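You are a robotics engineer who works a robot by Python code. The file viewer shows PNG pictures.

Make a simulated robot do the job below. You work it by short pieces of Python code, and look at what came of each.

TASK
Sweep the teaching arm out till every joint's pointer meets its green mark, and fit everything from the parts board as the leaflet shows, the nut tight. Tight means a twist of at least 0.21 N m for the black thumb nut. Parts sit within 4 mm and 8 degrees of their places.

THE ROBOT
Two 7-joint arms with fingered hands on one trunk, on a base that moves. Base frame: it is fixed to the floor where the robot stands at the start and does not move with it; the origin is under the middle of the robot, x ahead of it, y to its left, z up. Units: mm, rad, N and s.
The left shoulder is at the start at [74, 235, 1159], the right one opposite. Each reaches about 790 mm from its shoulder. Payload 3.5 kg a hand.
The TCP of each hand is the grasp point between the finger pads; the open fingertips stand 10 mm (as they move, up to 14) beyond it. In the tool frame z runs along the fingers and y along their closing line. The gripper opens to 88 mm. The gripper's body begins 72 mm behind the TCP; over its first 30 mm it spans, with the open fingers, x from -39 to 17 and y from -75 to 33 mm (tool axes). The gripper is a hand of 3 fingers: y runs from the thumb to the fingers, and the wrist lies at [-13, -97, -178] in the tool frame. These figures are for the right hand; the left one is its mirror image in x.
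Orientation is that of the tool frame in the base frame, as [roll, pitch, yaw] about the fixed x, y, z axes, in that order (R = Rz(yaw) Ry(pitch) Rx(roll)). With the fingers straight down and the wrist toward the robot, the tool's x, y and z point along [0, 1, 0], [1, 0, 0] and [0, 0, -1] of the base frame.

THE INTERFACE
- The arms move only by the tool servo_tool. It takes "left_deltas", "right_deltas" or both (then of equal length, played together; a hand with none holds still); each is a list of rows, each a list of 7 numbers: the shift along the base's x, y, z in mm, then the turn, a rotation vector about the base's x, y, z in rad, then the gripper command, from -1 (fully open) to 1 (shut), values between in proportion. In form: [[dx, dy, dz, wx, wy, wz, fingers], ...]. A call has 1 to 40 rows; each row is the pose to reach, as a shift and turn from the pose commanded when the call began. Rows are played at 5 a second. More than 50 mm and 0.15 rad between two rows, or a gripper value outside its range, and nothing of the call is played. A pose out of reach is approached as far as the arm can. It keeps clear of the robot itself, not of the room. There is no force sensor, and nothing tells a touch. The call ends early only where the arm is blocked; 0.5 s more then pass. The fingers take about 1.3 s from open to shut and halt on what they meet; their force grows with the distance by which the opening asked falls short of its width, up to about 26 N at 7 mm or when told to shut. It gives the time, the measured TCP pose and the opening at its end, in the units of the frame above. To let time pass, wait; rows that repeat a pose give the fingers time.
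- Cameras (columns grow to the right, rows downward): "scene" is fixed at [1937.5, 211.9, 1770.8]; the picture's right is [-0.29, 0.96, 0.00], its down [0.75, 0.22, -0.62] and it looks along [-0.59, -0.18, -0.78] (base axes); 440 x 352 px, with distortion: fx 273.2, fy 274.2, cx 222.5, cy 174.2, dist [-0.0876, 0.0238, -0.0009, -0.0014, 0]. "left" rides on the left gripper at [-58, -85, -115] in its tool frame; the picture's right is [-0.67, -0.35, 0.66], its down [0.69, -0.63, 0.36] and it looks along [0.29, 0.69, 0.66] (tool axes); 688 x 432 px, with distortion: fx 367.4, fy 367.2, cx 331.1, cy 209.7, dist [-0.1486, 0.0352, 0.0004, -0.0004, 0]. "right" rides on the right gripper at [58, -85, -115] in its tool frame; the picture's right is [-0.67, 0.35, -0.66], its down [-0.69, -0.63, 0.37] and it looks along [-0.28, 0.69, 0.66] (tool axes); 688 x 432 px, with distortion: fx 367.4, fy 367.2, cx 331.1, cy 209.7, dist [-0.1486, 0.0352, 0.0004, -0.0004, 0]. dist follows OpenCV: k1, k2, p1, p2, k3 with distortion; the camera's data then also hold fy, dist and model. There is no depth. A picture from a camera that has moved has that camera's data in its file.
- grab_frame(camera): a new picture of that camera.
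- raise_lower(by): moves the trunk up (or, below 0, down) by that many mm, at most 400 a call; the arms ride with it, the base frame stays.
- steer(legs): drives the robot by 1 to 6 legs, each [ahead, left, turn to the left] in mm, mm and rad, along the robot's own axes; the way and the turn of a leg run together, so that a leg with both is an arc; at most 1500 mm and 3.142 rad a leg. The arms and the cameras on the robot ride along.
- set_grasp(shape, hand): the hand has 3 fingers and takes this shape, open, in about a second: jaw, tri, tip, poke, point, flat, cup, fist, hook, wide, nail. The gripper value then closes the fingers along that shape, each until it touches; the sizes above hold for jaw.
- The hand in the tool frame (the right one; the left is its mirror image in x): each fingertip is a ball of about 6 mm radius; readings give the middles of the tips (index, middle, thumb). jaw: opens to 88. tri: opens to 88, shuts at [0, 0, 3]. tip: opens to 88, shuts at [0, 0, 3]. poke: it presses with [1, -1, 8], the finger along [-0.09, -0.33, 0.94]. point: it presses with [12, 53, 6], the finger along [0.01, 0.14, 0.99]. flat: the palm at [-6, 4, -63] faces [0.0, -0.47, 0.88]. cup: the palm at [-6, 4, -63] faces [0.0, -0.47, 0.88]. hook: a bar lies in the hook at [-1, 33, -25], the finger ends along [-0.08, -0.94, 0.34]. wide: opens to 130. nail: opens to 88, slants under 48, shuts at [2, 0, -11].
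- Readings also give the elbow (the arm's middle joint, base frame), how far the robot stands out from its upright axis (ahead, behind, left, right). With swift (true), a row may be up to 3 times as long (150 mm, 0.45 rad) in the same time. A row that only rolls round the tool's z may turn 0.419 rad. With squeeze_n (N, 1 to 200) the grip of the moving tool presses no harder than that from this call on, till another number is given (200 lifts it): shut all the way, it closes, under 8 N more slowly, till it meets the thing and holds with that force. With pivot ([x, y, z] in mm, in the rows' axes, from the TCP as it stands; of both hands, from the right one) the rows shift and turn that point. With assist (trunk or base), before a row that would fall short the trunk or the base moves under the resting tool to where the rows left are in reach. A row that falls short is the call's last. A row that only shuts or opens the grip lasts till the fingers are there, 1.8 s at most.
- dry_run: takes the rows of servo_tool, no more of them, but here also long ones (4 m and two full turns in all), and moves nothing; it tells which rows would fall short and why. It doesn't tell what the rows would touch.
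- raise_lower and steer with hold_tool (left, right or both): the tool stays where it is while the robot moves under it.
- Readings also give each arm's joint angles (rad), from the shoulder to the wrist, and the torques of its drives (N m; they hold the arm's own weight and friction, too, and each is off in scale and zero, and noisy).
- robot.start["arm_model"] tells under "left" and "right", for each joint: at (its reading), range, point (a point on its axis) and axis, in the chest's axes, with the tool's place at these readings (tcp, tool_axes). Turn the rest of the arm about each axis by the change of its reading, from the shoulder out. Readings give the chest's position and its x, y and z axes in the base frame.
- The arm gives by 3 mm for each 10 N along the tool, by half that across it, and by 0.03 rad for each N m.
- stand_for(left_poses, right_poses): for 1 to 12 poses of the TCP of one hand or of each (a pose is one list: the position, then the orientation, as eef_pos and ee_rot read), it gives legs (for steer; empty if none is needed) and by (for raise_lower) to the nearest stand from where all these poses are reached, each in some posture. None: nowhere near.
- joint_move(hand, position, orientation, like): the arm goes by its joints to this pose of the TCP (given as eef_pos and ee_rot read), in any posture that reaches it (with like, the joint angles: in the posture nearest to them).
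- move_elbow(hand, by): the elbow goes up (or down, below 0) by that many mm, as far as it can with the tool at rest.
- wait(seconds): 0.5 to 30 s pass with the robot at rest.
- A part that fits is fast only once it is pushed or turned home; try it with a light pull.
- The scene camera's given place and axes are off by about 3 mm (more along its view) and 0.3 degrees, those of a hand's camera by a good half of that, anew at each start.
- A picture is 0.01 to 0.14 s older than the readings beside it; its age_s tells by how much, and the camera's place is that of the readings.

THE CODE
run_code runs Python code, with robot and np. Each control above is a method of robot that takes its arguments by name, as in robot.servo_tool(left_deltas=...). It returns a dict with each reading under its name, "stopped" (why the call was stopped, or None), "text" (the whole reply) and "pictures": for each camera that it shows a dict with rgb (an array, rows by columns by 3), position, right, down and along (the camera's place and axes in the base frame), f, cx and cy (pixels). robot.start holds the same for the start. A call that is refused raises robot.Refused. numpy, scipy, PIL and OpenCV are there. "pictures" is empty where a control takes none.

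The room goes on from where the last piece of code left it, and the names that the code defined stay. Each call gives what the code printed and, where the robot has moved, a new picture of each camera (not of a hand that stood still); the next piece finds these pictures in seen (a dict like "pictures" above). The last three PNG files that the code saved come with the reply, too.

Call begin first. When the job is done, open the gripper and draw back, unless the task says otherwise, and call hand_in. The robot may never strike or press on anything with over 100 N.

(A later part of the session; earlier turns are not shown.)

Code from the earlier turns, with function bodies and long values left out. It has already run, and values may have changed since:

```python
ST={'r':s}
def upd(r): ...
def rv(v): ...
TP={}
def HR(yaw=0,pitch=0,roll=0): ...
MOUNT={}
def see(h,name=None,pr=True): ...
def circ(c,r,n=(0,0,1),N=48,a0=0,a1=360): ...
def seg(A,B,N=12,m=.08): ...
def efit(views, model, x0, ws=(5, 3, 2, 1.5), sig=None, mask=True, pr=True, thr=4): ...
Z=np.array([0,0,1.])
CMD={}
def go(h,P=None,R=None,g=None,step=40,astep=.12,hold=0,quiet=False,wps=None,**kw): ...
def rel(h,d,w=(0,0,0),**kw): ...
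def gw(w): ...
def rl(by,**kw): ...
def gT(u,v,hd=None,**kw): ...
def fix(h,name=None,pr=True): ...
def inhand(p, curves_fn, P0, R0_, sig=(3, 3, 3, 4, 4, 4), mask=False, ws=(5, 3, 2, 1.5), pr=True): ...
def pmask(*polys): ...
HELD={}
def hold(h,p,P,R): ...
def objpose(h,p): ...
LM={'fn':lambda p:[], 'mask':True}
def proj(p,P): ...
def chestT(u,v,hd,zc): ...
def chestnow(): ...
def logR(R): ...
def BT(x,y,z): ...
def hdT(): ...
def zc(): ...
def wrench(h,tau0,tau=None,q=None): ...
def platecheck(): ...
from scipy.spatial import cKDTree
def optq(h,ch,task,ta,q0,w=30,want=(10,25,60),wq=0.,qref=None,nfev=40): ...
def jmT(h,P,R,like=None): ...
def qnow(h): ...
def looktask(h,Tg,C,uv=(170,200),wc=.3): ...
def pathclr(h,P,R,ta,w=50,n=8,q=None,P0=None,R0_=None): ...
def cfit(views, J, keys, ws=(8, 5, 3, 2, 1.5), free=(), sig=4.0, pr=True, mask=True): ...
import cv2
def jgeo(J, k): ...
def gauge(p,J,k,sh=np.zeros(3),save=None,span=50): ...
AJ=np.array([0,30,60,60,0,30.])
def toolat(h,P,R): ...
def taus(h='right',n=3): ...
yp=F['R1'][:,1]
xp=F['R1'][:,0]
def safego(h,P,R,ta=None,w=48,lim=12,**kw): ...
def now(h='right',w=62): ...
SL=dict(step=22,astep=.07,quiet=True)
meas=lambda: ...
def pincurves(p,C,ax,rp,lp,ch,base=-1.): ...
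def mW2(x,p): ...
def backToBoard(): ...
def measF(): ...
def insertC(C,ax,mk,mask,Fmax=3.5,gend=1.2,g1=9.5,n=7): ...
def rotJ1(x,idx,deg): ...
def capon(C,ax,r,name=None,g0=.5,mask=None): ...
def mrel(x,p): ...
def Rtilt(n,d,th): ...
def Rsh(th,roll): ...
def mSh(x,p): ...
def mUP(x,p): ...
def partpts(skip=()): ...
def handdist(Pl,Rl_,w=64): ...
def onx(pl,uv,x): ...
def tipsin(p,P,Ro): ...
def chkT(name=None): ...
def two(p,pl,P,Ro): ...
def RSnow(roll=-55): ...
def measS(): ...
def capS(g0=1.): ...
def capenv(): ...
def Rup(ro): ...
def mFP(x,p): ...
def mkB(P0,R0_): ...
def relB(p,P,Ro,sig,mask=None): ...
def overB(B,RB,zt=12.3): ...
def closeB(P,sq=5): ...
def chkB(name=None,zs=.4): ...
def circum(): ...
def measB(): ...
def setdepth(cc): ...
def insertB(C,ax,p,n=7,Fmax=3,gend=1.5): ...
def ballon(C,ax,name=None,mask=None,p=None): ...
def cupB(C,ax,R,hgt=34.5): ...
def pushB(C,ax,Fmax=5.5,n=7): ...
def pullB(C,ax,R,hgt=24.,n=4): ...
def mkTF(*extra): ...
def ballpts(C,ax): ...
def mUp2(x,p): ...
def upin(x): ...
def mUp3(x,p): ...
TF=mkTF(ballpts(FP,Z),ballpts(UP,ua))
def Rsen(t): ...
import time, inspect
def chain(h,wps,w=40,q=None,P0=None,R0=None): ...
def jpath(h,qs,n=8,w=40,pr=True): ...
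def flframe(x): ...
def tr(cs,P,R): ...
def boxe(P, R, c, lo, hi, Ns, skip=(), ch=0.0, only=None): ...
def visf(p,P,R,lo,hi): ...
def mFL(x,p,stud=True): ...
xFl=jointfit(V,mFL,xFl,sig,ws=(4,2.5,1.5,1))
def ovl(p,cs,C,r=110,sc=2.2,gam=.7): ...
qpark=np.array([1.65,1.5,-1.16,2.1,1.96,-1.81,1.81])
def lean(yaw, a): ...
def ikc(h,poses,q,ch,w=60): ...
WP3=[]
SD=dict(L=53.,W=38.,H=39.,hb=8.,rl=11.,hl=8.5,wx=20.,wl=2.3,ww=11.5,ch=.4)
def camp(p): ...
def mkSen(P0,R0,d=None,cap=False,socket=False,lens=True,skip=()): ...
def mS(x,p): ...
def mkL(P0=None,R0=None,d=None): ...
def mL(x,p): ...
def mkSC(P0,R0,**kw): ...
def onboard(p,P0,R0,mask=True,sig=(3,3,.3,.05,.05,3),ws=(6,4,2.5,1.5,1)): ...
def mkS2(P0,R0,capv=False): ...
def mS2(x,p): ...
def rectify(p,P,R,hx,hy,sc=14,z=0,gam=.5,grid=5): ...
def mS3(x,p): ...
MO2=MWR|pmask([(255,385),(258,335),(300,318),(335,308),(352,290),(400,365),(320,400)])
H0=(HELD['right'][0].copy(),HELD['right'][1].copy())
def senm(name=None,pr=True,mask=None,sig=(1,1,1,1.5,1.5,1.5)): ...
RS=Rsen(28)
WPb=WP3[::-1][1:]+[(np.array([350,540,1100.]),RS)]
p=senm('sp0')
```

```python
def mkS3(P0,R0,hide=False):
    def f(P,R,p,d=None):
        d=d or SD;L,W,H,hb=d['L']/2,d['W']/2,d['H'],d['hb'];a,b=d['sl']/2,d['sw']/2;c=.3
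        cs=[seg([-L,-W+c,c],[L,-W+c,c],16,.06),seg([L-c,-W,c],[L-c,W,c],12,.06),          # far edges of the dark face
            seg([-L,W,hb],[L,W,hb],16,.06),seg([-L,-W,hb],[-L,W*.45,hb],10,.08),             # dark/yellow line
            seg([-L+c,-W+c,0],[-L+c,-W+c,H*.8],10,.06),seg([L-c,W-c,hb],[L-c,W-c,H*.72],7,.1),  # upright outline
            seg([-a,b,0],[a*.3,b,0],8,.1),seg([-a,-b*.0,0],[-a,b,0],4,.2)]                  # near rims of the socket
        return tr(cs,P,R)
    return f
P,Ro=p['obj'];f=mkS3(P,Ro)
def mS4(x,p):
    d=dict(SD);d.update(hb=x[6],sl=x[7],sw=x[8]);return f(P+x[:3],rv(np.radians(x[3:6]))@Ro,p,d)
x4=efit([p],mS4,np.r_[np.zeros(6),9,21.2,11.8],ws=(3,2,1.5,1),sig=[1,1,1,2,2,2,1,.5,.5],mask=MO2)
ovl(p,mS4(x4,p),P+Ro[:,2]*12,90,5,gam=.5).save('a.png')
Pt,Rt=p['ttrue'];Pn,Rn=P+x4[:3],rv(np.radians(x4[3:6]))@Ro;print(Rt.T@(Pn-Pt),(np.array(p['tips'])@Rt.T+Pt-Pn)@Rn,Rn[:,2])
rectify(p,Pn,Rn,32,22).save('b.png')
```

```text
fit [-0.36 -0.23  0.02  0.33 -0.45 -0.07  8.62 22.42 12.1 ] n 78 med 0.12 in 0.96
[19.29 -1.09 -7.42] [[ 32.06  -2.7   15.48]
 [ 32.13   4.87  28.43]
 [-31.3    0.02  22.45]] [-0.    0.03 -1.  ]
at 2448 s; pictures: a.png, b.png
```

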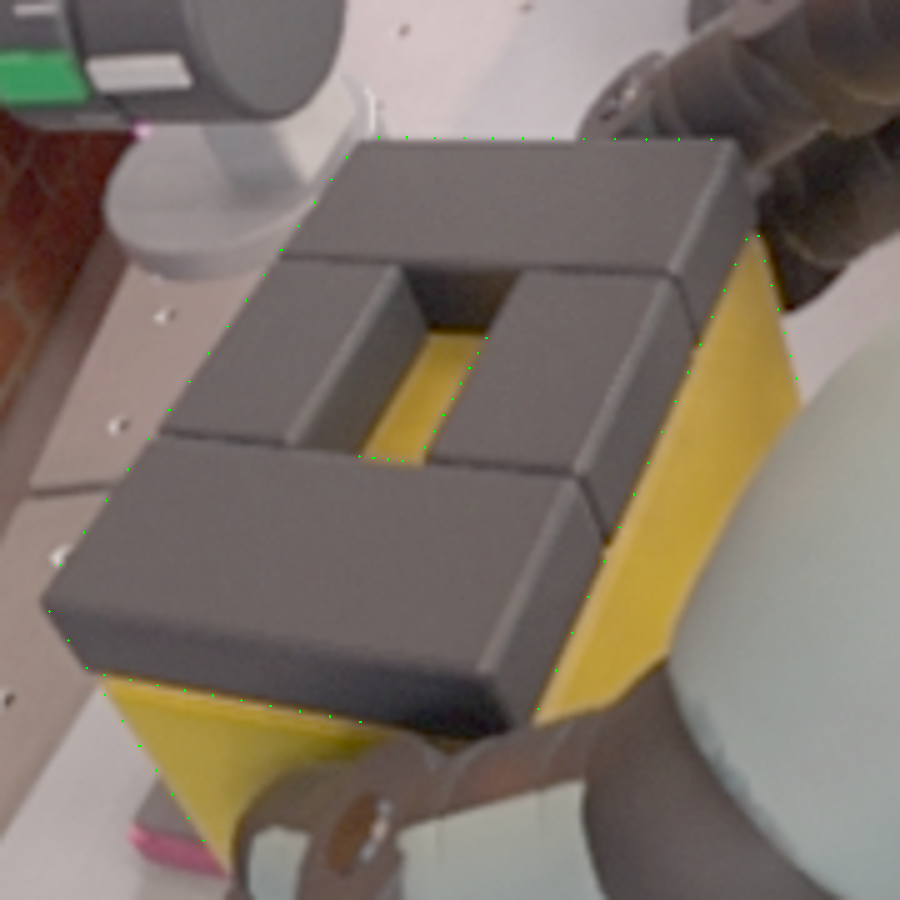

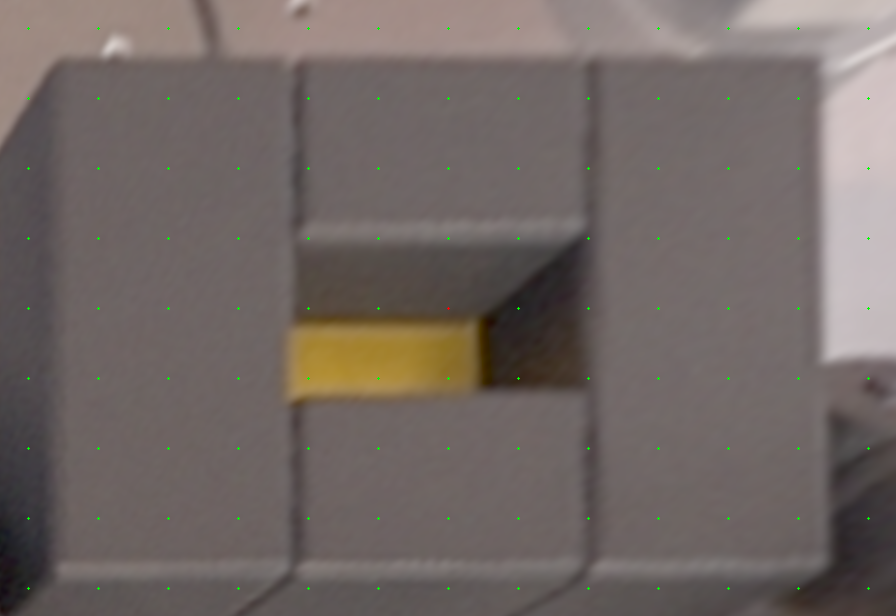

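```python
SD.update(hb=8.62,sl=22.2,sw=12.1);hold('right',p,Pn,Rn);H0=(HELD['right'][0].copy(),HELD['right'][1].copy())
CF,RF=flframe(xFl);nF=RF[:,2];RTg=RF@np.diag([1,-1,-1.])
def hullimg(p,X,grow=3):
    uv=np.atleast_2d(proj(p,X)).astype(np.int32);m=np.zeros((432,688),np.uint8);cv2.fillConvexPoly(m,cv2.convexHull(uv),1);return cv2.dilate(m,np.ones((2*grow+1,)*2,np.uint8))
def flmask(p,C=None):
    C=CF if C is None else C
    return hullimg(p,np.vstack([circ(C,22,nF)[0],circ(C+nF*6,22,nF)[0]]),4)|hullimg(p,np.vstack([circ(C+nF*36+RF[:,1]*s,19,RF[:,1])[0] for s in(-21,21)]),4)|hullimg(p,C+np.array([[x,y,z] for x in(-10,10) for y in(-5,5) for z in(-8,20)])@RF.T,4)
def mFLv(x,p):
    o=mFL(x,p,stud=False);P,Tn=o[0];C=x[:3]
    # drop the rim points hidden behind the housing and the neck
    d=P-CF;k=id(p['rgb'])
    if k not in _fc:
        m=hullimg(p,np.vstack([circ(CF+nF*36+RF[:,1]*s,19,RF[:,1])[0] for s in(-21,21)]),3)|hullimg(p,CF+np.array([[x_,y,z] for x_ in(-10,10) for y in(-16,0) for z in(6,22)])@RF.T,2)
        uv=np.atleast_2d(proj(p,P)).astype(int);_fc.clear();_fc[k]=m[np.clip(uv[:,1],0,431),np.clip(uv[:,0],0,687)]==0
    ok=_fc[k];o[0]=(P[ok],Tn[ok]);return o
_fc={}
def relm(name=None,upd_=True,pr=True):
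    LM['fn']=lambda p:[];p=see('right',name,pr=False)
    x=efit([p],lambda y,p:mFLv(np.r_[CF+y,xFl[3:]],p),np.zeros(3),ws=(6,3,2,1.5,1),sig=[2,2,2],mask=MFH,pr=False);C=CF+x
    P0,R0_=objpose('right',p);f=mkS3(P0,R0_);P,Ro=inhand(p,f,P0,R0_,mask=MO2|flmask(p,C),sig=(.7,.7,.7,.7,.7,.7),ws=(3,2,1.5,1),pr=False)
    if upd_: hold('right',p,P,Ro)
    Pt,Rt=p['ttrue'];d=RF.T@(P-C);w=np.degrees(RF.T@logR(Ro@RTg.T));p['curves']=f(P,Ro,p)+mFLv(np.r_[C,xFl[3:]],p);p['rel']=(d,w);p['obj']=(P,Ro);p['C']=C
    if pr: print('rel',d,'turn',w,'| flange shift',x,'| hand shift',Rt.T@(P-Pt)-H0[0],np.degrees(logR(Rt.T@Ro@H0[1].T)).round(1),'w',ST['r']['right_grip_width'])
    return p
MFH=MO2|pmask([(330,185),(440,135),(440,240),(365,240)])
Rt_=RTg@HELD['right'][1].T;print(np.degrees(logR(Rt_@RS.T)))
Pa,_=toolat('right',CF-nF*24,Rt_);print(Pa)
fix('right',pr=False)
safego('right',Pa-yp*65-xp*30+Z*15,Rt_,w=56,lim=20,step=15,astep=.07,quiet=True)
safego('right',Pa-yp*45-xp*10,Rt_,w=56,lim=15,step=10,quiet=True);now('right',56)
p=relm('sp1')
ovl(p,p['curves'],p['obj'][0]+Z*10,130,3.3,gam=.5).save('a.png')
```

```text
[-2.1  -1.51  0.18]
[ 462.61  610.52 1019.29]
path [ 0.   86.24 70.18 42.76 91.87  0.31]
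path [ 0.   74.73 58.32 43.95 72.63  0.29]
  clear: hand-env 73 arm-env 57 fing-arm 49 rest-arm 74 [ 0.45  1.81 -2.16  1.34  1.47 -0.95 -2.09] zc 1281.6
rel [ -9.15 -45.24 -23.86] turn [0.34 0.1  0.27] | flange shift [-0.51 -0.11  0.21] | hand shift [ 0.   -0.14 -0.21] [0.3 0.1 0. ] w 49.2
at 2451 s; pictures: scene, right, a.png
```

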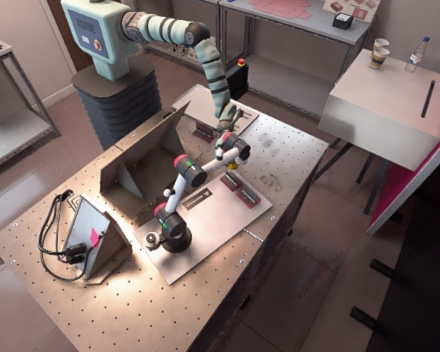

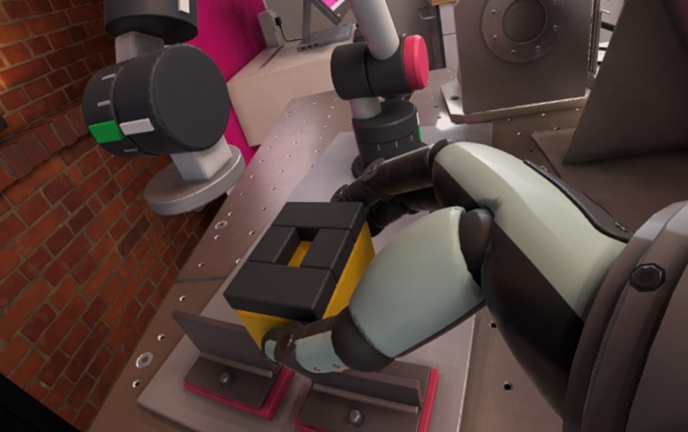

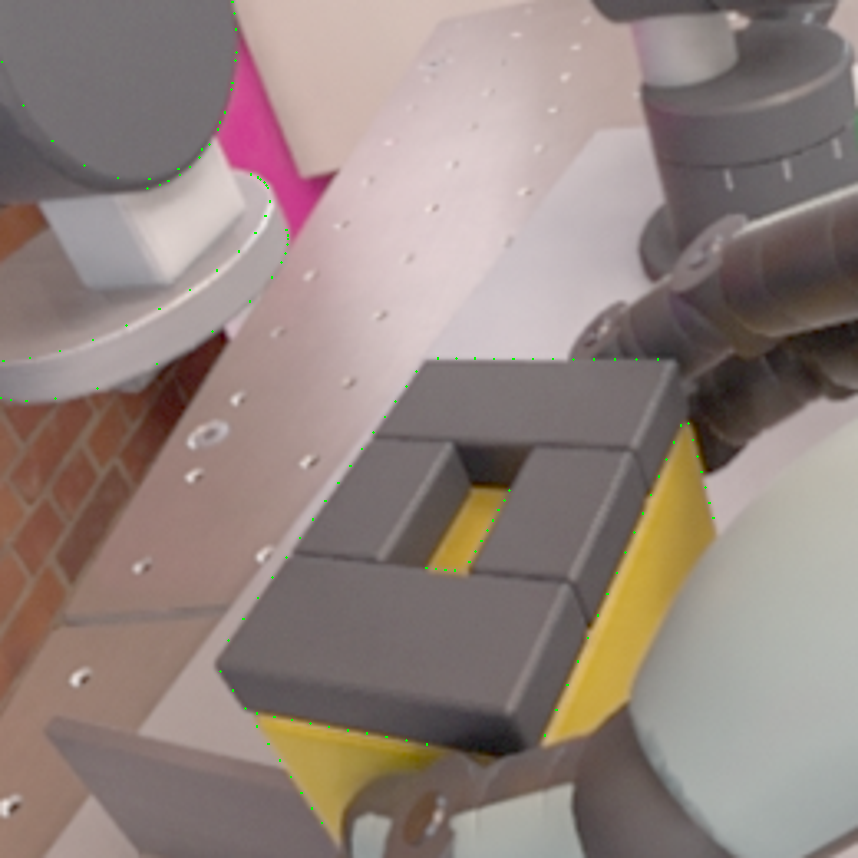

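```python
OFF=np.array([.3,.3,0])   # socket centre is at (-.3,+.3) in the sensor's axes
def mvrel(p,goal,gain=1.,step=6,turn=True):
    d,w=p['rel'];e=RF@(np.array(goal,float)-d)*gain;wv=-RF@np.radians(w) if turn and np.abs(w).max()>.7 else np.zeros(3)
    Pt=p['ttrue'][0];go('right',CMD['right'][0]+e+(rv(wv)-np.eye(3))@(Pt-p['obj'][0]),rv(wv)@CMD['right'][1],step=step,hold=1,quiet=True)
mvrel(p,OFF+[0,0,-21],step=8);p=relm('sp2');now('right',52)
mvrel(p,OFF+[0,0,-13],step=3);p=relm('sp3');now('right',52)
ovl(p,p['curves'],p['obj'][0]+Z*15,125,3.5,gam=.5).save('a.png')
```

```text
rel [ -0.26  -0.89 -22.52] turn [ 0.57 -1.38  0.28] | flange shift [-0.4  -0.42 -0.25] | hand shift [-0.64 -0.25  0.09] [-0.5  0.3 -1.3] w 49.2
  clear: hand-env 61 arm-env 59 fing-arm 27 rest-arm 32 [ 0.33  1.71 -2.16  1.07  1.66 -0.78 -2.34] zc 1281.6
rel [  0.25   1.14 -13.04] turn [-0.1   0.    0.34] | flange shift [-0.14 -0.39  0.27] | hand shift [-0.4  -0.26 -0.16] [-0.3  0.3 -1. ] w 49.1
  clear: hand-env 68 arm-env 62 fing-arm 19 rest-arm 26 [ 0.33  1.74 -2.15  1.08  1.67 -0.76 -2.38] zc 1281.6
at 2454 s; pictures: scene, right, a.png
```

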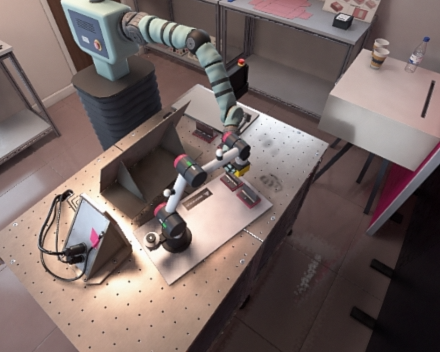

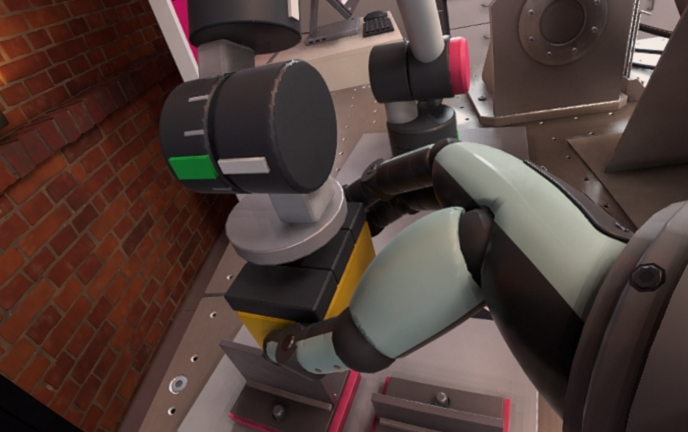

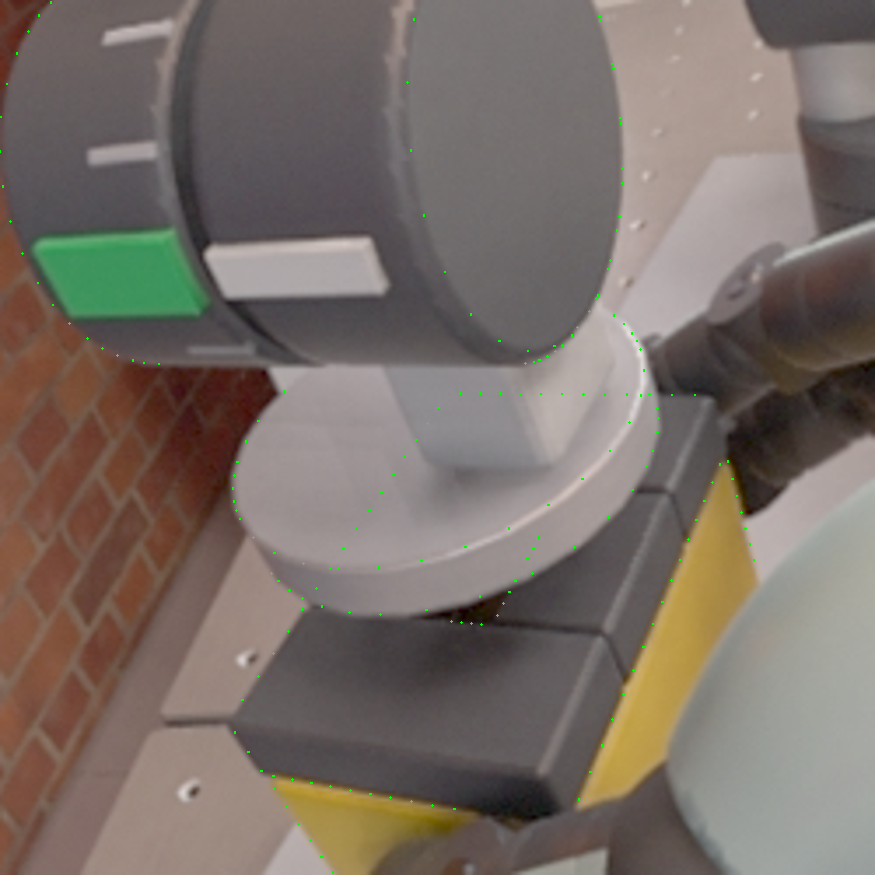

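```python
HELD['right']=(H0[0]+[-.1,-.1,-.1],H0[1].copy())
p=relm(upd_=False);tau0=taus('right',3)[0]
for i in range(9):
    d,w=p['rel'];lat=(OFF-d)*[1,1,0]
    e=RF@(lat*.7*(d[2]<-6.5)+[0,0,1.8 if (np.abs(lat).max()<.9 or d[2]<-11.5 or d[2]>-7) else 0])
    rel('right',e,step=1.2,hold=1,quiet=True);Fv=wrench('right',tau0,taus('right',2)[0])[0];p=relm(upd_=False);print('     F',(RF.T@Fv).round(1))
    if Fv@nF>3 or np.linalg.norm(Fv)>4 or p['rel'][0][2]>-.8: break
ovl(p,p['curves'],p['obj'][0]+Z*15,125,3.5,gam=.5).save('a.png')
```

```text
rel [  0.29   1.18 -13.07] turn [-0.31  0.18  0.4 ] | flange shift [-0.12 -0.41  0.29] | hand shift [-0.4  -0.25 -0.15] [-0.1  0.1 -0.9] w 49.1
rel [  0.38   0.04 -10.45] turn [-0.04  0.17  0.25] | flange shift [ 0.07 -0.21  0.26] | hand shift [-0.36 -0.16 -0.07] [-0.3  0.3 -0.8] w 49.1
     F [ 0.2 -0.1 -0.3]
rel [-0.55  0.15 -8.87] turn [-0.1   0.11  0.27] | flange shift [-0.29 -0.33  0.23] | hand shift [-0.24 -0.25 -0.12] [-0.3  0.3 -0.8] w 49.0
     F [-0.5 -0.6  0.4]
rel [ 0.75  0.59 -6.83] turn [1.04 0.18 0.1 ] | flange shift [ 0.22  0.76 -0.39] | hand shift [-0.29 -0.49 -0.46] [-0.3  1.4 -0.8] w 48.8
     F [ 0.1  1.  -0.2]
rel [ 0.43  0.2  -4.66] turn [-0.43  0.63 -0.53] | flange shift [ 0.09  0.42 -0.67] | hand shift [ 0.29 -0.5  -0.07] [-0.7 -0.1  0.1] w 48.9
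     F [ 0.5 -1.5  1. ]
rel [ 0.3  -0.01 -3.42] turn [-1.48  0.4  -1.22] | flange shift [ 0.34  0.23 -0.59] | hand shift [ 0.06 -0.68  0.44] [-1.2 -0.7 -0.3] w 50.7
     F [ 0.1  1.  -0.9]
rel [ 0.14  0.11 -2.54] turn [-1.12  0.07 -1.07] | flange shift [-0.17  0.03  0.07] | hand shift [-0.12 -0.67  0.28] [-1.2 -0.3 -0.6] w 50.6
     F [-0.2  0.6 -0.5]
rel [ 0.31  0.15 -1.15] turn [-0.87  0.04 -0.95] | flange shift [ 0.11  0.51 -0.56] | hand shift [-0.27 -0.71  0.12] [-1.  -0.1 -0.7] w 50.6
     F [ 0.1  1.5 -1.1]
rel [0.14 0.19 0.25] turn [-0.19  0.24 -0.66] | flange shift [-0.71 -0.63  0.68] | hand shift [-0.55 -0.74 -0.27] [-0.7  0.6 -0.7] w 50.6
     F [-0.2  2.1 -0.7]
at 2469 s; pictures: scene, right, a.png
```

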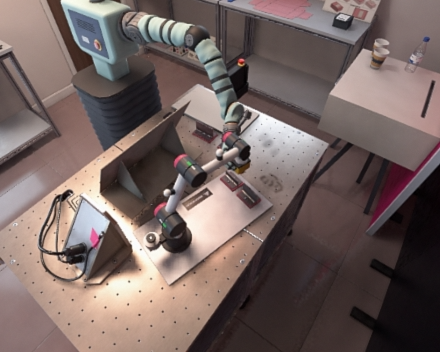

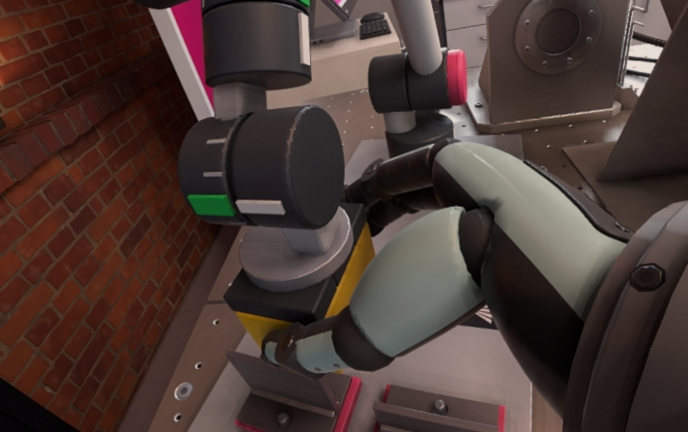

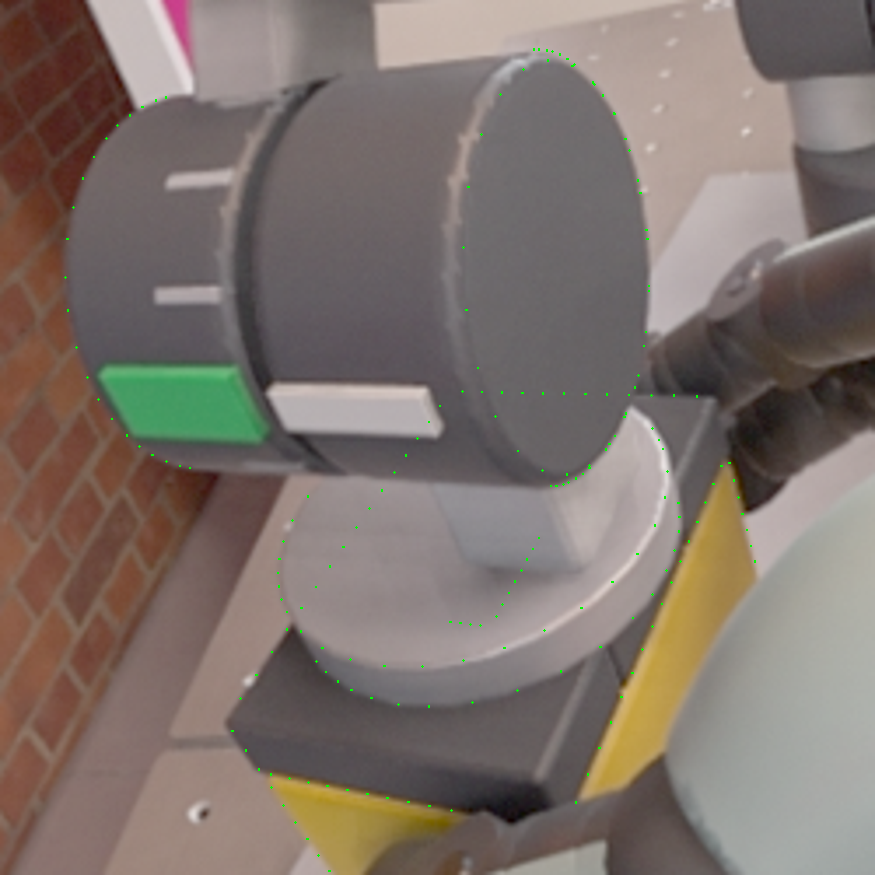

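```python
for i in range(8):
    rel('right',nF*.8-yp*.15,step=.8,hold=1,quiet=True);Fv=wrench('right',tau0,taus('right',3)[0])[0];p=relm(upd_=False);print('     F',(RF.T@Fv).round(1))
    if Fv@nF>4.8 or np.linalg.norm(Fv)>6.5 or (p['C']-CF)@nF>2.2: break
ovl(p,p['curves'],p['obj'][0]+Z*15,125,3.5,gam=.5).save('a.png')
```

```text
rel [ 0.08 -0.36  0.41] turn [ 0.08  0.08 -0.74] | flange shift [-0.75 -0.58  0.76] | hand shift [-0.76 -0.72 -0.05] [-0.8  0.8 -0.8] w 50.6
     F [0.3 1.1 0.4]
rel [-0.16 -0.28  0.25] turn [ 0.21  0.08 -0.61] | flange shift [-0.62 -0.05  0.41] | hand shift [-1.5  -0.54  0.02] [-0.7  1.  -0.8] w 49.9
     F [0.7 3.9 3.4]
rel [-0.27 -0.27  0.29] turn [ 0.13  0.27 -0.77] | flange shift [-1.28 -0.17  1.14] | hand shift [-1.85 -0.57  0.1 ] [-0.7  0.9 -0.6] w 49.9
     F [1.3 4.4 5.8]
at 2476 s; pictures: scene, a.png
```

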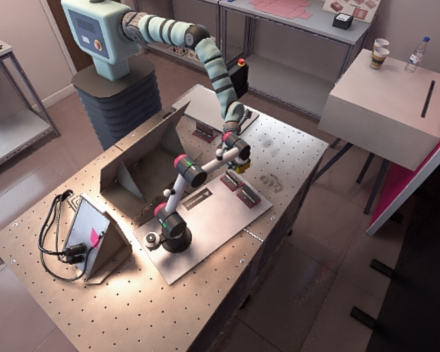

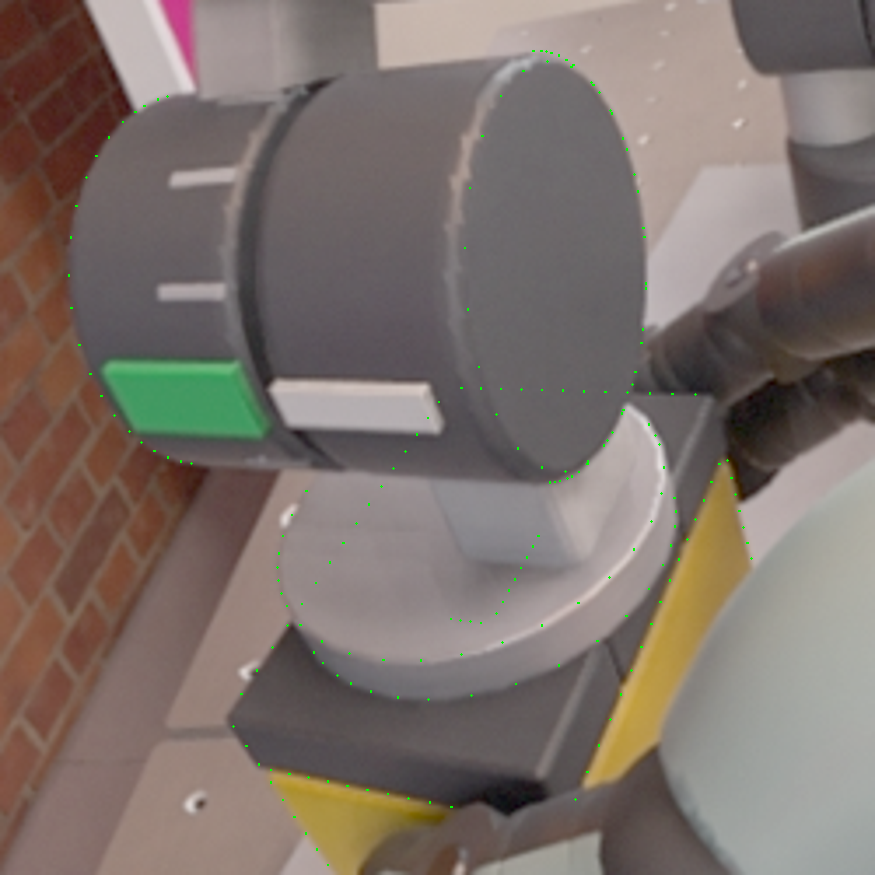

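```python
for i in range(9):
    rel('right',-nF*1.0-yp*(.3 if i<2 else 0),step=.8,hold=1,quiet=True);Fv=wrench('right',tau0,taus('right',3)[0])[0];p=relm(upd_=False);print('     F',(RF.T@Fv).round(1))
    if Fv@nF<-2.0 or p['rel'][0][2]<-1.8: break
```

```text
rel [-0.3  -0.22  0.16] turn [ 0.19  0.44 -0.82] | flange shift [-1.24  0.15  1.32] | hand shift [-1.31 -0.99  0.08] [-0.8  0.8 -0.4] w 50.0
     F [1.1 2.1 2.4]
rel [-0.33 -0.3   0.24] turn [ 0.11  0.44 -0.6 ] | flange shift [-0.43  0.74  0.93] | hand shift [-1.07 -0.83  0.16] [-0.7  0.7 -0.5] w 50.1
     F [1.1 0.8 2.8]
rel [-0.39 -0.23  0.16] turn [ 0.32  0.49 -0.74] | flange shift [-0.94 -0.57  2.05] | hand shift [-0.45 -0.59  0.27] [-0.8  0.9 -0.4] w 50.1
     F [ 0.3 -0.1  0.3]
rel [-0.3  -0.25  0.15] turn [ 0.23  0.35 -0.75] | flange shift [-0.5   0.13  1.3 ] | hand shift [ 0.11 -0.72  0.04] [-0.9  0.8 -0.5] w 49.7
     F [ 0.7 -2.  -1.3]
rel [-0.12 -0.3   0.17] turn [ 0.07  0.05 -0.7 ] | flange shift [0.24 0.2  0.5 ] | hand shift [ 0.46 -0.83 -0.11] [-1.   0.6 -0.8] w 49.7
     F [ 0.5 -2.3 -3.4]
at 2487 s; pictures: scene
```

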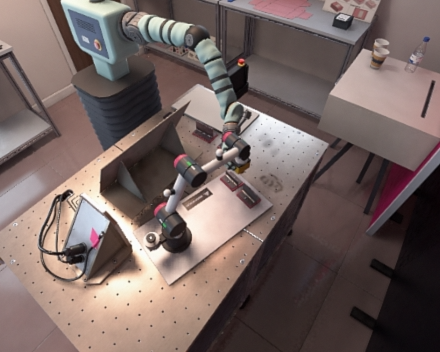

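```python
rel('right',nF*1.2+yp*.3,step=.8,hold=1,quiet=True);print(RF.T@wrench('right',tau0,taus('right',3)[0])[0])
go('right',g=gw(60),hold=2,quiet=True);p=relm(upd_=False)
go('right',g=gw(70),hold=2,quiet=True);upd(robot.wait(seconds=1));p=relm(upd_=False);now('right',70)
```

```text
[ 0.97 -0.51 -0.02]
rel [-0.07 -0.33  0.25] turn [ 0.01 -0.01 -0.51] | flange shift [-0.08 -0.3   0.95] | hand shift [-0.68 -0.94  0.14] [-0.9  0.6 -1. ] w 60.4
rel [-0.03 -0.28  0.18] turn [ 0.04  0.02 -0.46] | flange shift [-0.15 -0.39  1.01] | hand shift [-0.75 -0.86  0.22] [-0.8  0.6 -1. ] w 70.8
  clear: hand-env 86 arm-env 67 fing-arm 19 rest-arm 27 [ 0.34  1.79 -2.14  1.12  1.66 -0.78 -2.39] zc 1282.1
at 2492 s; pictures: scene, right
```

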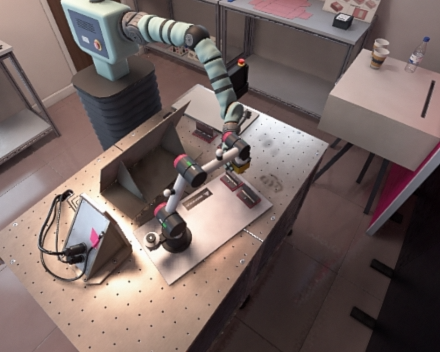

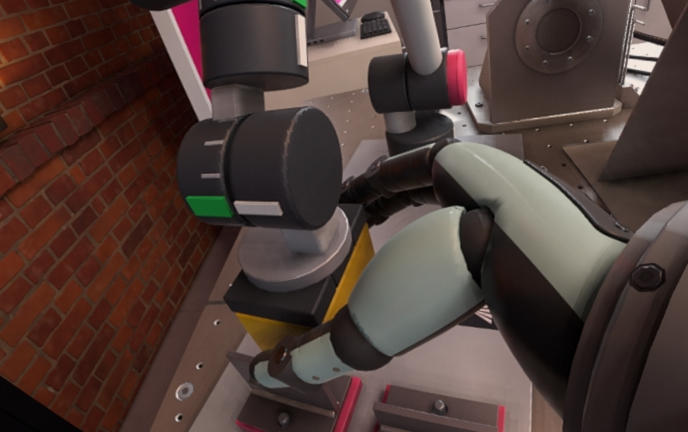

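```python
go('right',g=gw(78),hold=1,quiet=True)
rel('right',-yp*70,step=7,quiet=True);now('right',78)
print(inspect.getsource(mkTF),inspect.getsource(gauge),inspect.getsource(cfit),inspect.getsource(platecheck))
p=see('right','fin0')
```

```text
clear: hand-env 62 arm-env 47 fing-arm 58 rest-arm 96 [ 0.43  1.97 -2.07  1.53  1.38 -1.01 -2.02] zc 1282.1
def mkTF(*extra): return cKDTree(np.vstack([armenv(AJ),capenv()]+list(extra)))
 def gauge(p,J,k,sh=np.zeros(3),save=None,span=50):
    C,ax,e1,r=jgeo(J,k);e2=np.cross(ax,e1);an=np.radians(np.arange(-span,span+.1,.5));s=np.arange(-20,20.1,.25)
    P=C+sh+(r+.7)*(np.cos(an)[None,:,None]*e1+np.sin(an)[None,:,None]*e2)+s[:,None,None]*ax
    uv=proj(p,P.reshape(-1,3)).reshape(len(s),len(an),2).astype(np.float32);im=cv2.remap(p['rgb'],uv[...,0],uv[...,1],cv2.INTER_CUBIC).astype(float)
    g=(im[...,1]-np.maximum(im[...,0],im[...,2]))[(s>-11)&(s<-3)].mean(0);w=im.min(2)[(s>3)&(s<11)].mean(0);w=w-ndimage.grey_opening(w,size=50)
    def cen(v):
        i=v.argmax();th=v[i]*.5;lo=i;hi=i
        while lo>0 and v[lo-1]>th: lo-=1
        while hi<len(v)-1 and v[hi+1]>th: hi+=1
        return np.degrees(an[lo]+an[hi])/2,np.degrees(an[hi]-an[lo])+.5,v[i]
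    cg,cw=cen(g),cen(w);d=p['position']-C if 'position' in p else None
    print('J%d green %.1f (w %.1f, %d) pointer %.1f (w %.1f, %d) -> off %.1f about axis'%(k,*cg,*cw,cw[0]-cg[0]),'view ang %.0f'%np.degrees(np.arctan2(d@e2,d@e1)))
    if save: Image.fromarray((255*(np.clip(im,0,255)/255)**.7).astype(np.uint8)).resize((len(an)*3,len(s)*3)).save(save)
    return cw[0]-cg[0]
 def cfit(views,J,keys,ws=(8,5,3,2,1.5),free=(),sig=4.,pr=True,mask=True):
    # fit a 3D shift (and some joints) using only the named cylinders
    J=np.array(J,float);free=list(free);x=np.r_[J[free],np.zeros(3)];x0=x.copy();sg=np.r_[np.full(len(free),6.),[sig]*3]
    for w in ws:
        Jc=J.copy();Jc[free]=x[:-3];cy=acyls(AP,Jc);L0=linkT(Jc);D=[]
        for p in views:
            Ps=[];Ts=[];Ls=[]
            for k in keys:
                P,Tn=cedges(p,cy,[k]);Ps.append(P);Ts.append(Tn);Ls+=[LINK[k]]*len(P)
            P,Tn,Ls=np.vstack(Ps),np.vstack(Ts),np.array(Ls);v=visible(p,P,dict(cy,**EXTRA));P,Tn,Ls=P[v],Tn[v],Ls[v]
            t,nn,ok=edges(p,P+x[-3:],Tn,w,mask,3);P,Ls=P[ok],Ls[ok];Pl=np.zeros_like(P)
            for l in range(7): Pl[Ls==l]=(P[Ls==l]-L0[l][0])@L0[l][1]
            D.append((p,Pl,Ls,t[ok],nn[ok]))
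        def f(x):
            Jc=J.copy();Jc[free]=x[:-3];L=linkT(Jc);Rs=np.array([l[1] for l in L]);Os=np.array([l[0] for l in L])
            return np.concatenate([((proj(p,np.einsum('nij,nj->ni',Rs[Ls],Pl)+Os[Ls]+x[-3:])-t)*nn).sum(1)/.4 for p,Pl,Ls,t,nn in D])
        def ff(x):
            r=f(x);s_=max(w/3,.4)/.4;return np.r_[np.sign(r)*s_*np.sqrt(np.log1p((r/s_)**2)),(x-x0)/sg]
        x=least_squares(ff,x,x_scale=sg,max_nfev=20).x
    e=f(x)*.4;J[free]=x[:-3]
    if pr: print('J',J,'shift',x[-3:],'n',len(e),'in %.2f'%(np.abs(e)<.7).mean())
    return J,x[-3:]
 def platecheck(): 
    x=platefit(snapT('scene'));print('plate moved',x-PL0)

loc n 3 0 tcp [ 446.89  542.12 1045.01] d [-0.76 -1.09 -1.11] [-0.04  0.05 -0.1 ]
at 2496 s; pictures: scene, right
```

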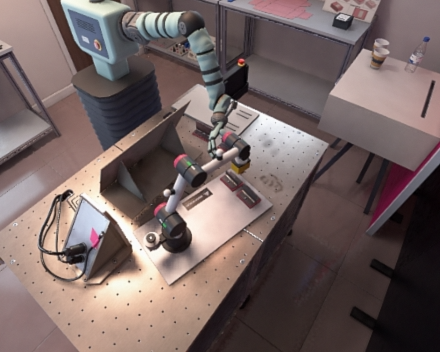

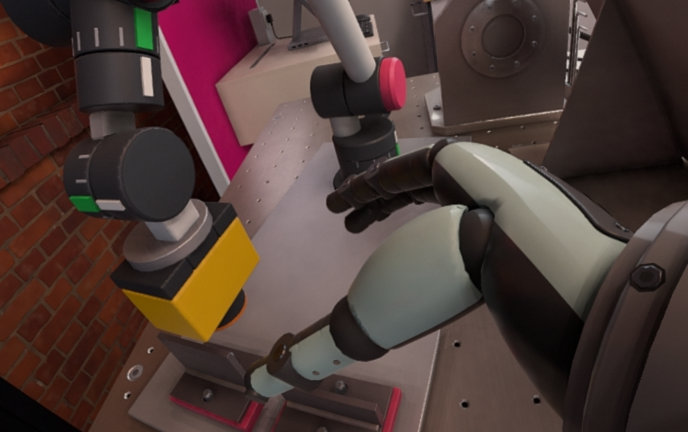

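```python
sp=np.array([[x,y,z] for x in np.linspace(-28,28,12) for y in np.linspace(-19,19,8) for z in np.linspace(0,56,12)])@RTg.T+CF
TF=cKDTree(np.vstack([TF.data,sp]))
for k in range(1,7):
    C,ax,e1,r=jgeo(AJ,k);print(k,C.round(),ax,e1,r)
p=TP['fin0']
J_,sh=cfit([p],AJ,['r5a','r5b']);gauge(p,AJ,5,sh,'a.png')
go('right',g=gw(40),quiet=True)
safego('right',[370,545,1120],RS,w=40,lim=30,quiet=True);p=see('right','fin1')
J_,sh=cfit([p],AJ,['wr+','wr-']);gauge(p,AJ,4,sh,'b.png')
J_,sh=cfit([p],AJ,['w6+','w6-']);gauge(p,AJ,6,sh,'c.png')
```

```text
1 [765. 559. 941.] [0. 0. 1.] [-0.24 -0.97 -0.  ] 39.60769432874562
2 [ 765.  559. 1018.] [-0.24 -0.97 -0.  ] [ 0.84 -0.2   0.5 ] 31.216301849647152
3 [ 672.  582. 1183.] [0.24 0.97 0.  ] [ 0. -0.  1.] 26.554274660631805
4 [ 507.  622. 1183.] [-0.24 -0.97 -0.  ] [-0.84  0.2   0.5 ] 22.496470446749782
5 [ 482.  608. 1147.] [-0.49  0.12 -0.87] [-0.24 -0.97 -0.  ] 15.74078453473575
6 [ 459.  614. 1106.] [-0.24 -0.97 -0.  ] [-0.97  0.24  0.  ] 17.99395444814373
J [ 0. 30. 60. 60.  0. 30.] shift [ 7.18  7.2  -1.42] n 46 in 0.57
J5 green -24.5 (w 51.5, 75) pointer -20.2 (w 21.0, 51) -> off 4.2 about axis view ang 34
path [ 0.   67.98 56.24 42.87 97.31  0.39]
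loc n 7 0 tcp [ 370.    542.31 1118.65] d [-0.48 -1.41 -0.39] [-0.12  0.03  0.04]
J [ 0. 30. 60. 60.  0. 30.] shift [-3.29 -1.46 -5.  ] n 76 in 0.79
J4 green 0.2 (w 18.0, 83) pointer 1.0 (w 10.5, 142) -> off 0.8 about axis view ang 18
J [ 0. 30. 60. 60.  0. 30.] shift [ 0.58 -0.45 -4.43] n 88 in 0.59
J6 green 7.8 (w 28.0, 60) pointer 7.0 (w 17.5, 100) -> off -0.8 about axis view ang -37
at 2498 s; pictures: scene, right, a.png, b.png, c.png
```

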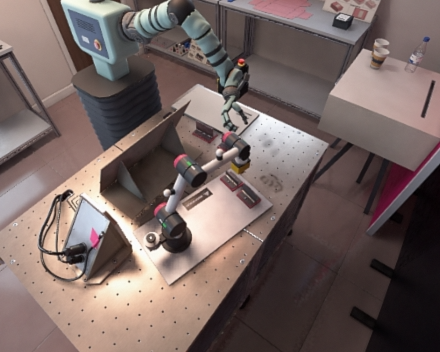

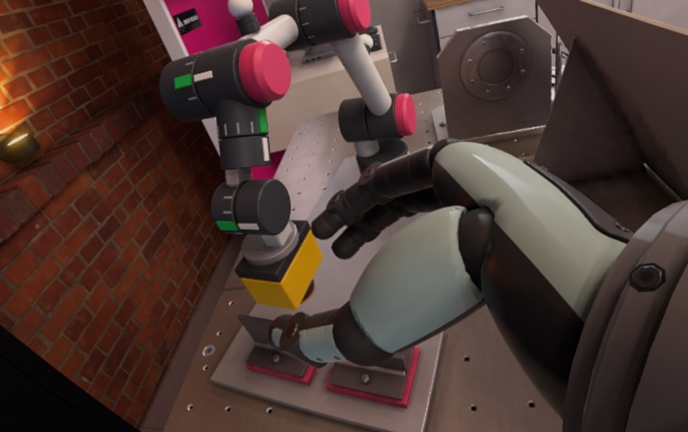

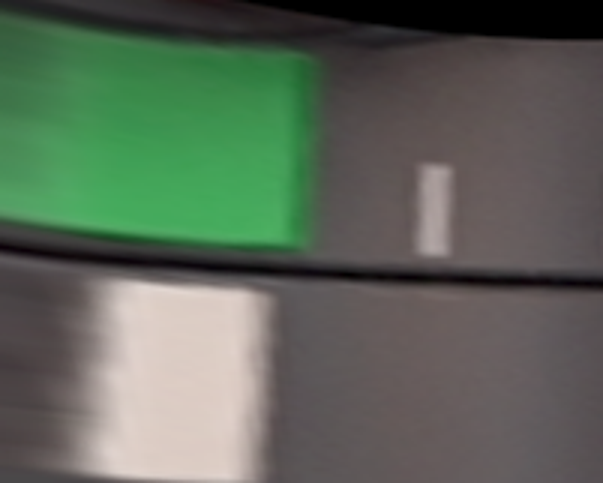

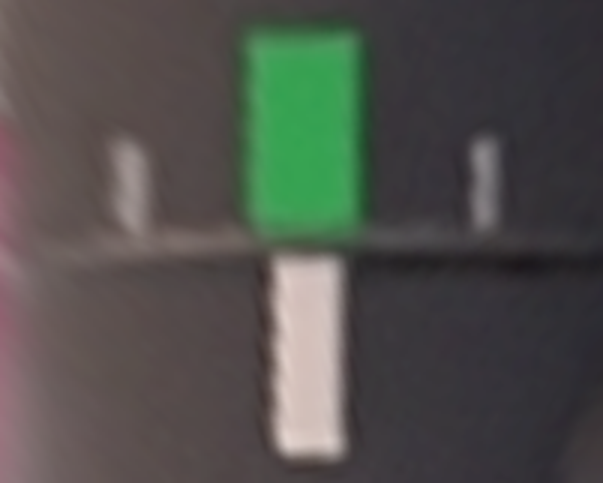

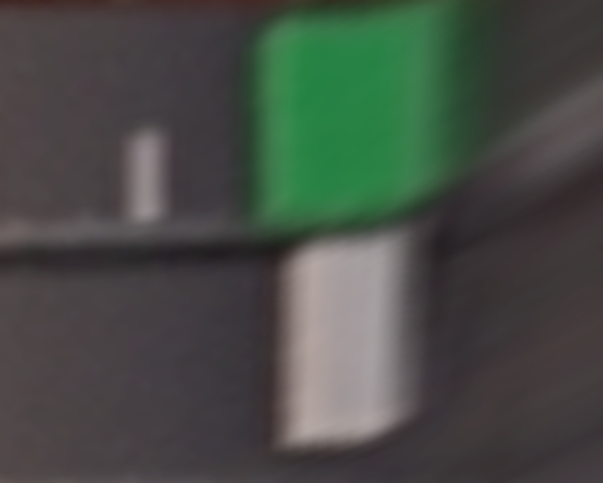

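```python
def lookq(Tg,C,uv=(200,150),w=40,wq=4,q=None,ch=None,want=(45,60,70)):
    o=optq('right',chestnow() if ch is None else ch,looktask('right',Tg,C,uv),TF,qnow('right') if q is None else q,w=w,want=want,wq=wq)
    cam=o['P']+o['R']@MOUNT['right'][0];print('cam',cam.round(),'tcp',o['P'].round(),'t %.1f'%o['t'],o['env'],o['arm'],o['q'])
    if ch is None: print('    path',pathclr('right',o['P'],o['R'],TF,w)[0])
    return o
C5=jgeo(AJ,5)[0];C3=jgeo(AJ,3)[0];C2=jgeo(AJ,2)[0];C1=jgeo(AJ,1)[0]
o5=lookq(C5,C5-yp*170+Z*50-xp*10)
o3=lookq(C3,C3+Z*190-yp*90-xp*50)
```

```text
cam [ 426.  450. 1204.] tcp [ 411.  602. 1178.] t 2.0 (68, 63) (35, 67) [ 1.21  2.45 -2.35  1.57  0.46 -0.93 -0.19]
    path [ 0.   68.06 65.32 29.45 66.87  0.18]
cam [ 596.  500. 1369.] tcp [ 584.  544. 1220.] t 2.0 (152, 186) (29, 74) [-0.34  1.99 -2.45  1.13  0.94  1.19 -1.69]
    path [128.3  103.04 108.55  -3.52  46.67   0.02]
at 2498 s; pictures: none, as the robot has not moved
```

```python
o5=lookq(C5,C5-yp*185+Z*75-xp*15,want=(55,65,75))
safego('right',[350,540,1190],RS,w=40,lim=30,quiet=True)
safego('right',o5['P'],o5['R'],w=40,lim=28,quiet=True);now('right',40);p=see('right','fin2')
J_,sh=cfit([p],AJ,['r5a','r5b','wr+','wr-']);gauge(p,AJ,5,sh,'a.png')
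```

```text
cam [ 418.  437. 1227.] tcp [ 401.  584. 1179.] t 2.0 (71, 70) (43, 87) [ 0.98  2.45 -2.21  1.68  0.57 -0.87 -0.36]
    path [ 0.   70.64 70.45 39.16 86.54  0.11]
path [  0.   119.86 124.84  65.77 128.8    0.23]
path [ 0.   70.65 70.05 42.64 86.54  0.04]
  clear: hand-env 70 arm-env 70 fing-arm 44 rest-arm 88 [ 0.78  2.38 -2.14  1.7   0.55 -0.84 -0.2 ] zc 1282.2
loc n 17 0 tcp [ 400.69  582.74 1178.37] d [-1.44 -0.31  0.04] [0.01 0.04 0.03]
J [ 0. 30. 60. 60.  0. 30.] shift [-2.33 -5.18 -2.01] n 103 in 0.55
J5 green -0.5 (w 25.5, 88) pointer -1.8 (w 15.0, 154) -> off -1.2 about axis view ang 18
at 2503 s; pictures: scene, right, a.png
```

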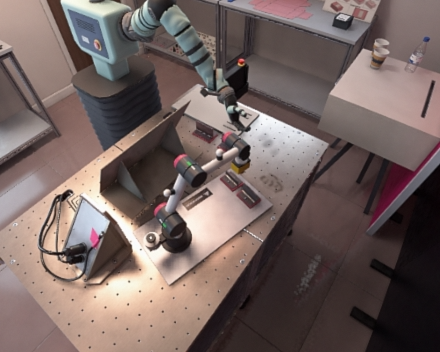

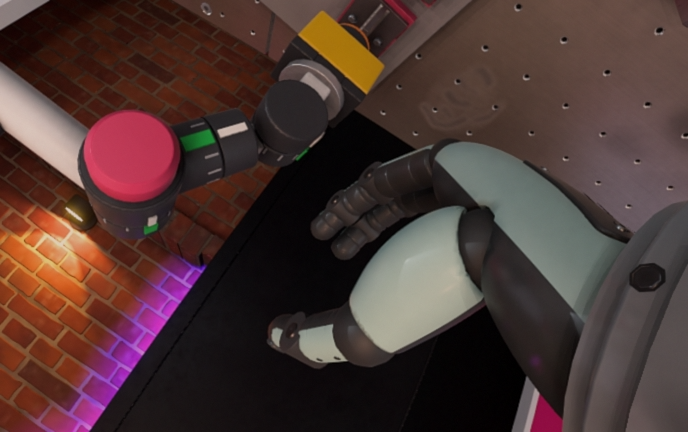

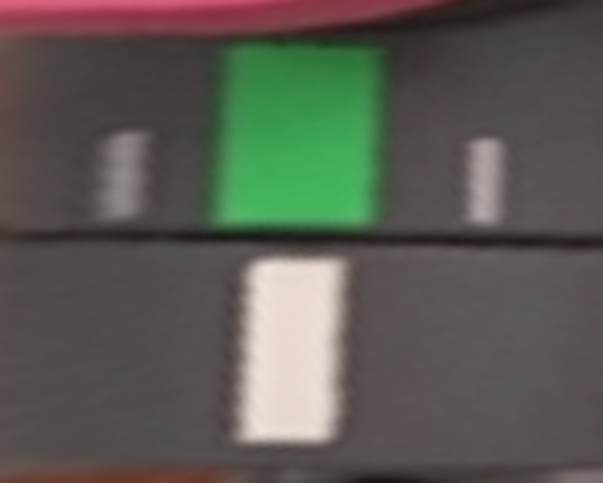

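```python
safego('right',[350,540,1190],RS,w=40,lim=28,quiet=True)
for P,R in WP3:
    P=P.copy();P[2]=max(P[2],1190);safego('right',P,R,w=40,lim=40,quiet=True)
now('right',40)
ch=chestT(780,-260,180,1370)
for nm,Tg,C in [('J3',C3,C3+Z*200-yp*70),('J2',C2,C2+xp*150+Z*170-yp*70),('J1',C1,C1-yp*120+Z*230+xp*20)]:
    print(nm)
    for q in [np.array([.8,2.,-1.7,1.6,1.6,-1.6,x]) for x in(-1.5,0,1.5)]:
        lookq(Tg,C,q=q,ch=ch,wq=1,want=(70,70,75))
```

```text
path [ 0.   82.81 82.63 47.31 94.82  0.19]
path [  0.   138.35 175.01 108.82 159.78   0.21]
path [  0.   155.16 223.02 174.39 230.47   0.2 ]
path [  0.   235.35 269.05 307.28 360.86   0.25]
path [  0.   261.62 261.06 449.65 415.73   0.31]
path [  0.   278.93 295.33 565.39 470.84   0.1 ]
path [  0.   340.88 313.96 680.81 510.55   0.05]
path [  0.   373.66 318.79 779.05 522.86   0.09]
  clear: hand-env 388 arm-env 322 fing-arm 820 rest-arm 528 [-0.48  2.44  0.73  1.95  2.03 -1.17  1.49] zc 1282.6
J3
cam [ 656.  514. 1383.] tcp [ 599.  566. 1248.] t 0.0 (190, 251) (40, 78) [ 1.07  2.05 -1.6   1.17  2.18 -1.31 -1.8 ]
cam [ 656.  514. 1383.] tcp [ 603.  583. 1254.] t 0.1 (210, 253) (30, 84) [ 1.07  1.99 -1.59  1.02  2.2  -1.34 -1.61]
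cam [ 656.  514. 1383.] tcp [ 721.  518. 1242.] t 0.0 (186, 268) (47, 102) [ 1.15  2.35 -1.82  1.25  2.3  -1.36  1.65]
J2
cam [ 895.  455. 1189.] tcp [ 762.  504. 1126.] t 0.4 (69, 81) (27, 85) [ 0.72  2.17 -2.45  1.65  1.3   0.94 -1.98]
cam [ 895.  456. 1189.] tcp [ 762.  502. 1124.] t 0.4 (67, 79) (28, 87) [ 0.48  2.12 -2.29  1.67 -1.23 -1.05  1.65]
cam [ 896.  455. 1189.] tcp [ 762.  502. 1125.] t 0.5 (67, 80) (28, 87) [ 0.02  2.07 -1.92  1.68 -1.1  -1.15  1.7 ]
J1
cam [ 751.  447. 1185.] tcp [ 689.  510. 1058.] t 4.1 (49, 51) (18, 59) [ 0.78  2.   -2.01  1.61  1.38 -0.38 -1.27]
cam [ 751.  447. 1185.] tcp [ 688.  511. 1057.] t 4.0 (49, 51) (18, 59) [ 0.61  2.   -1.85  1.61  1.38 -0.37 -1.25]
cam [ 756.  439. 1178.] tcp [ 821.  532. 1072.] t 2.1 (55, 127) (23, 21) [ 0.92  2.03 -2.45  1.29  2.58 -0.26 -0.03]
at 2517 s; pictures: scene, right
```

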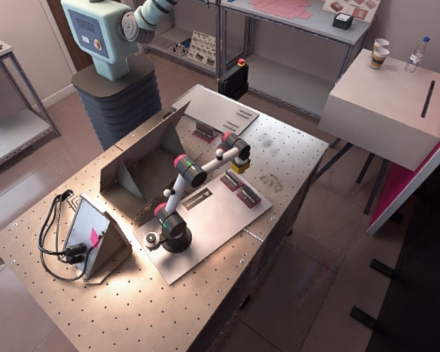

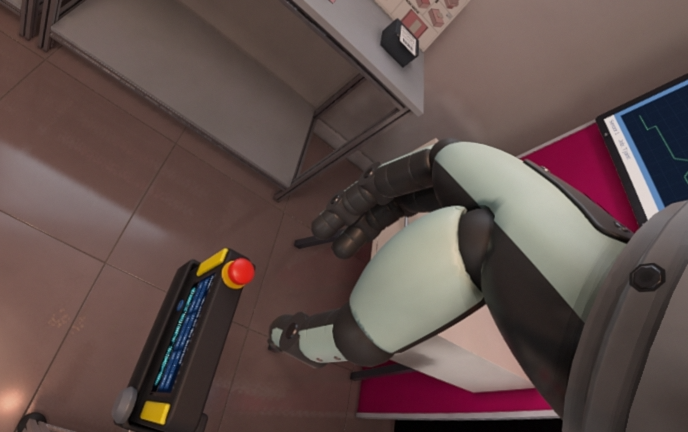

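```python
qa=qnow('right');JP4=jpath('right',[qa,qpark],4)
for i in (1,3):
    P,R,q=JP4[i];r=jmT('right',P,R,list(map(float,q)));now('right',40)
```

```text
[-122.  128. 1307.] z [-0.11 -0.04 -0.99] env 416 287 arm 735 447 m 0.36
[-113.  151. 1286.] z [-0.12 -0.17 -0.98] env 395 238 arm 705 388 m 0.49
[-132.   94. 1262.] z [-0.04 -0.2  -0.98] env 379 242 arm 750 402 m 0.45
[-146.   11. 1270.] z [ 0.  0. -1.] env 392 305 arm 822 482 m 0.41
right t 2519.8 pos [616.2, -130.7, 1286.2] rot [3.141, -0.204, -2.522] w 39.7 q [0.536, 1.923, -0.134, 2.011, 1.995, -1.552, 1.676] elb [995.5, -160.7, 1396.8]  
  clear: hand-env 395 arm-env 230 fing-arm 706 rest-arm 382 [ 0.54  1.92 -0.13  2.01  2.   -1.55  1.68] zc 1281.7
right t 2521.8 pos [536.5, -249.6, 1270.4] rot [-3.138, 0.003, -2.186] w 39.7 q [1.663, 1.494, -1.168, 2.091, 1.967, -1.815, 1.812] elb [864.0, -149.5, 1400.4]  
  clear: hand-env 392 arm-env 305 fing-arm 824 rest-arm 484 [ 1.66  1.49 -1.17  2.09  1.97 -1.81  1.81] zc 1280.4
at 2522 s; pictures: scene, right
```

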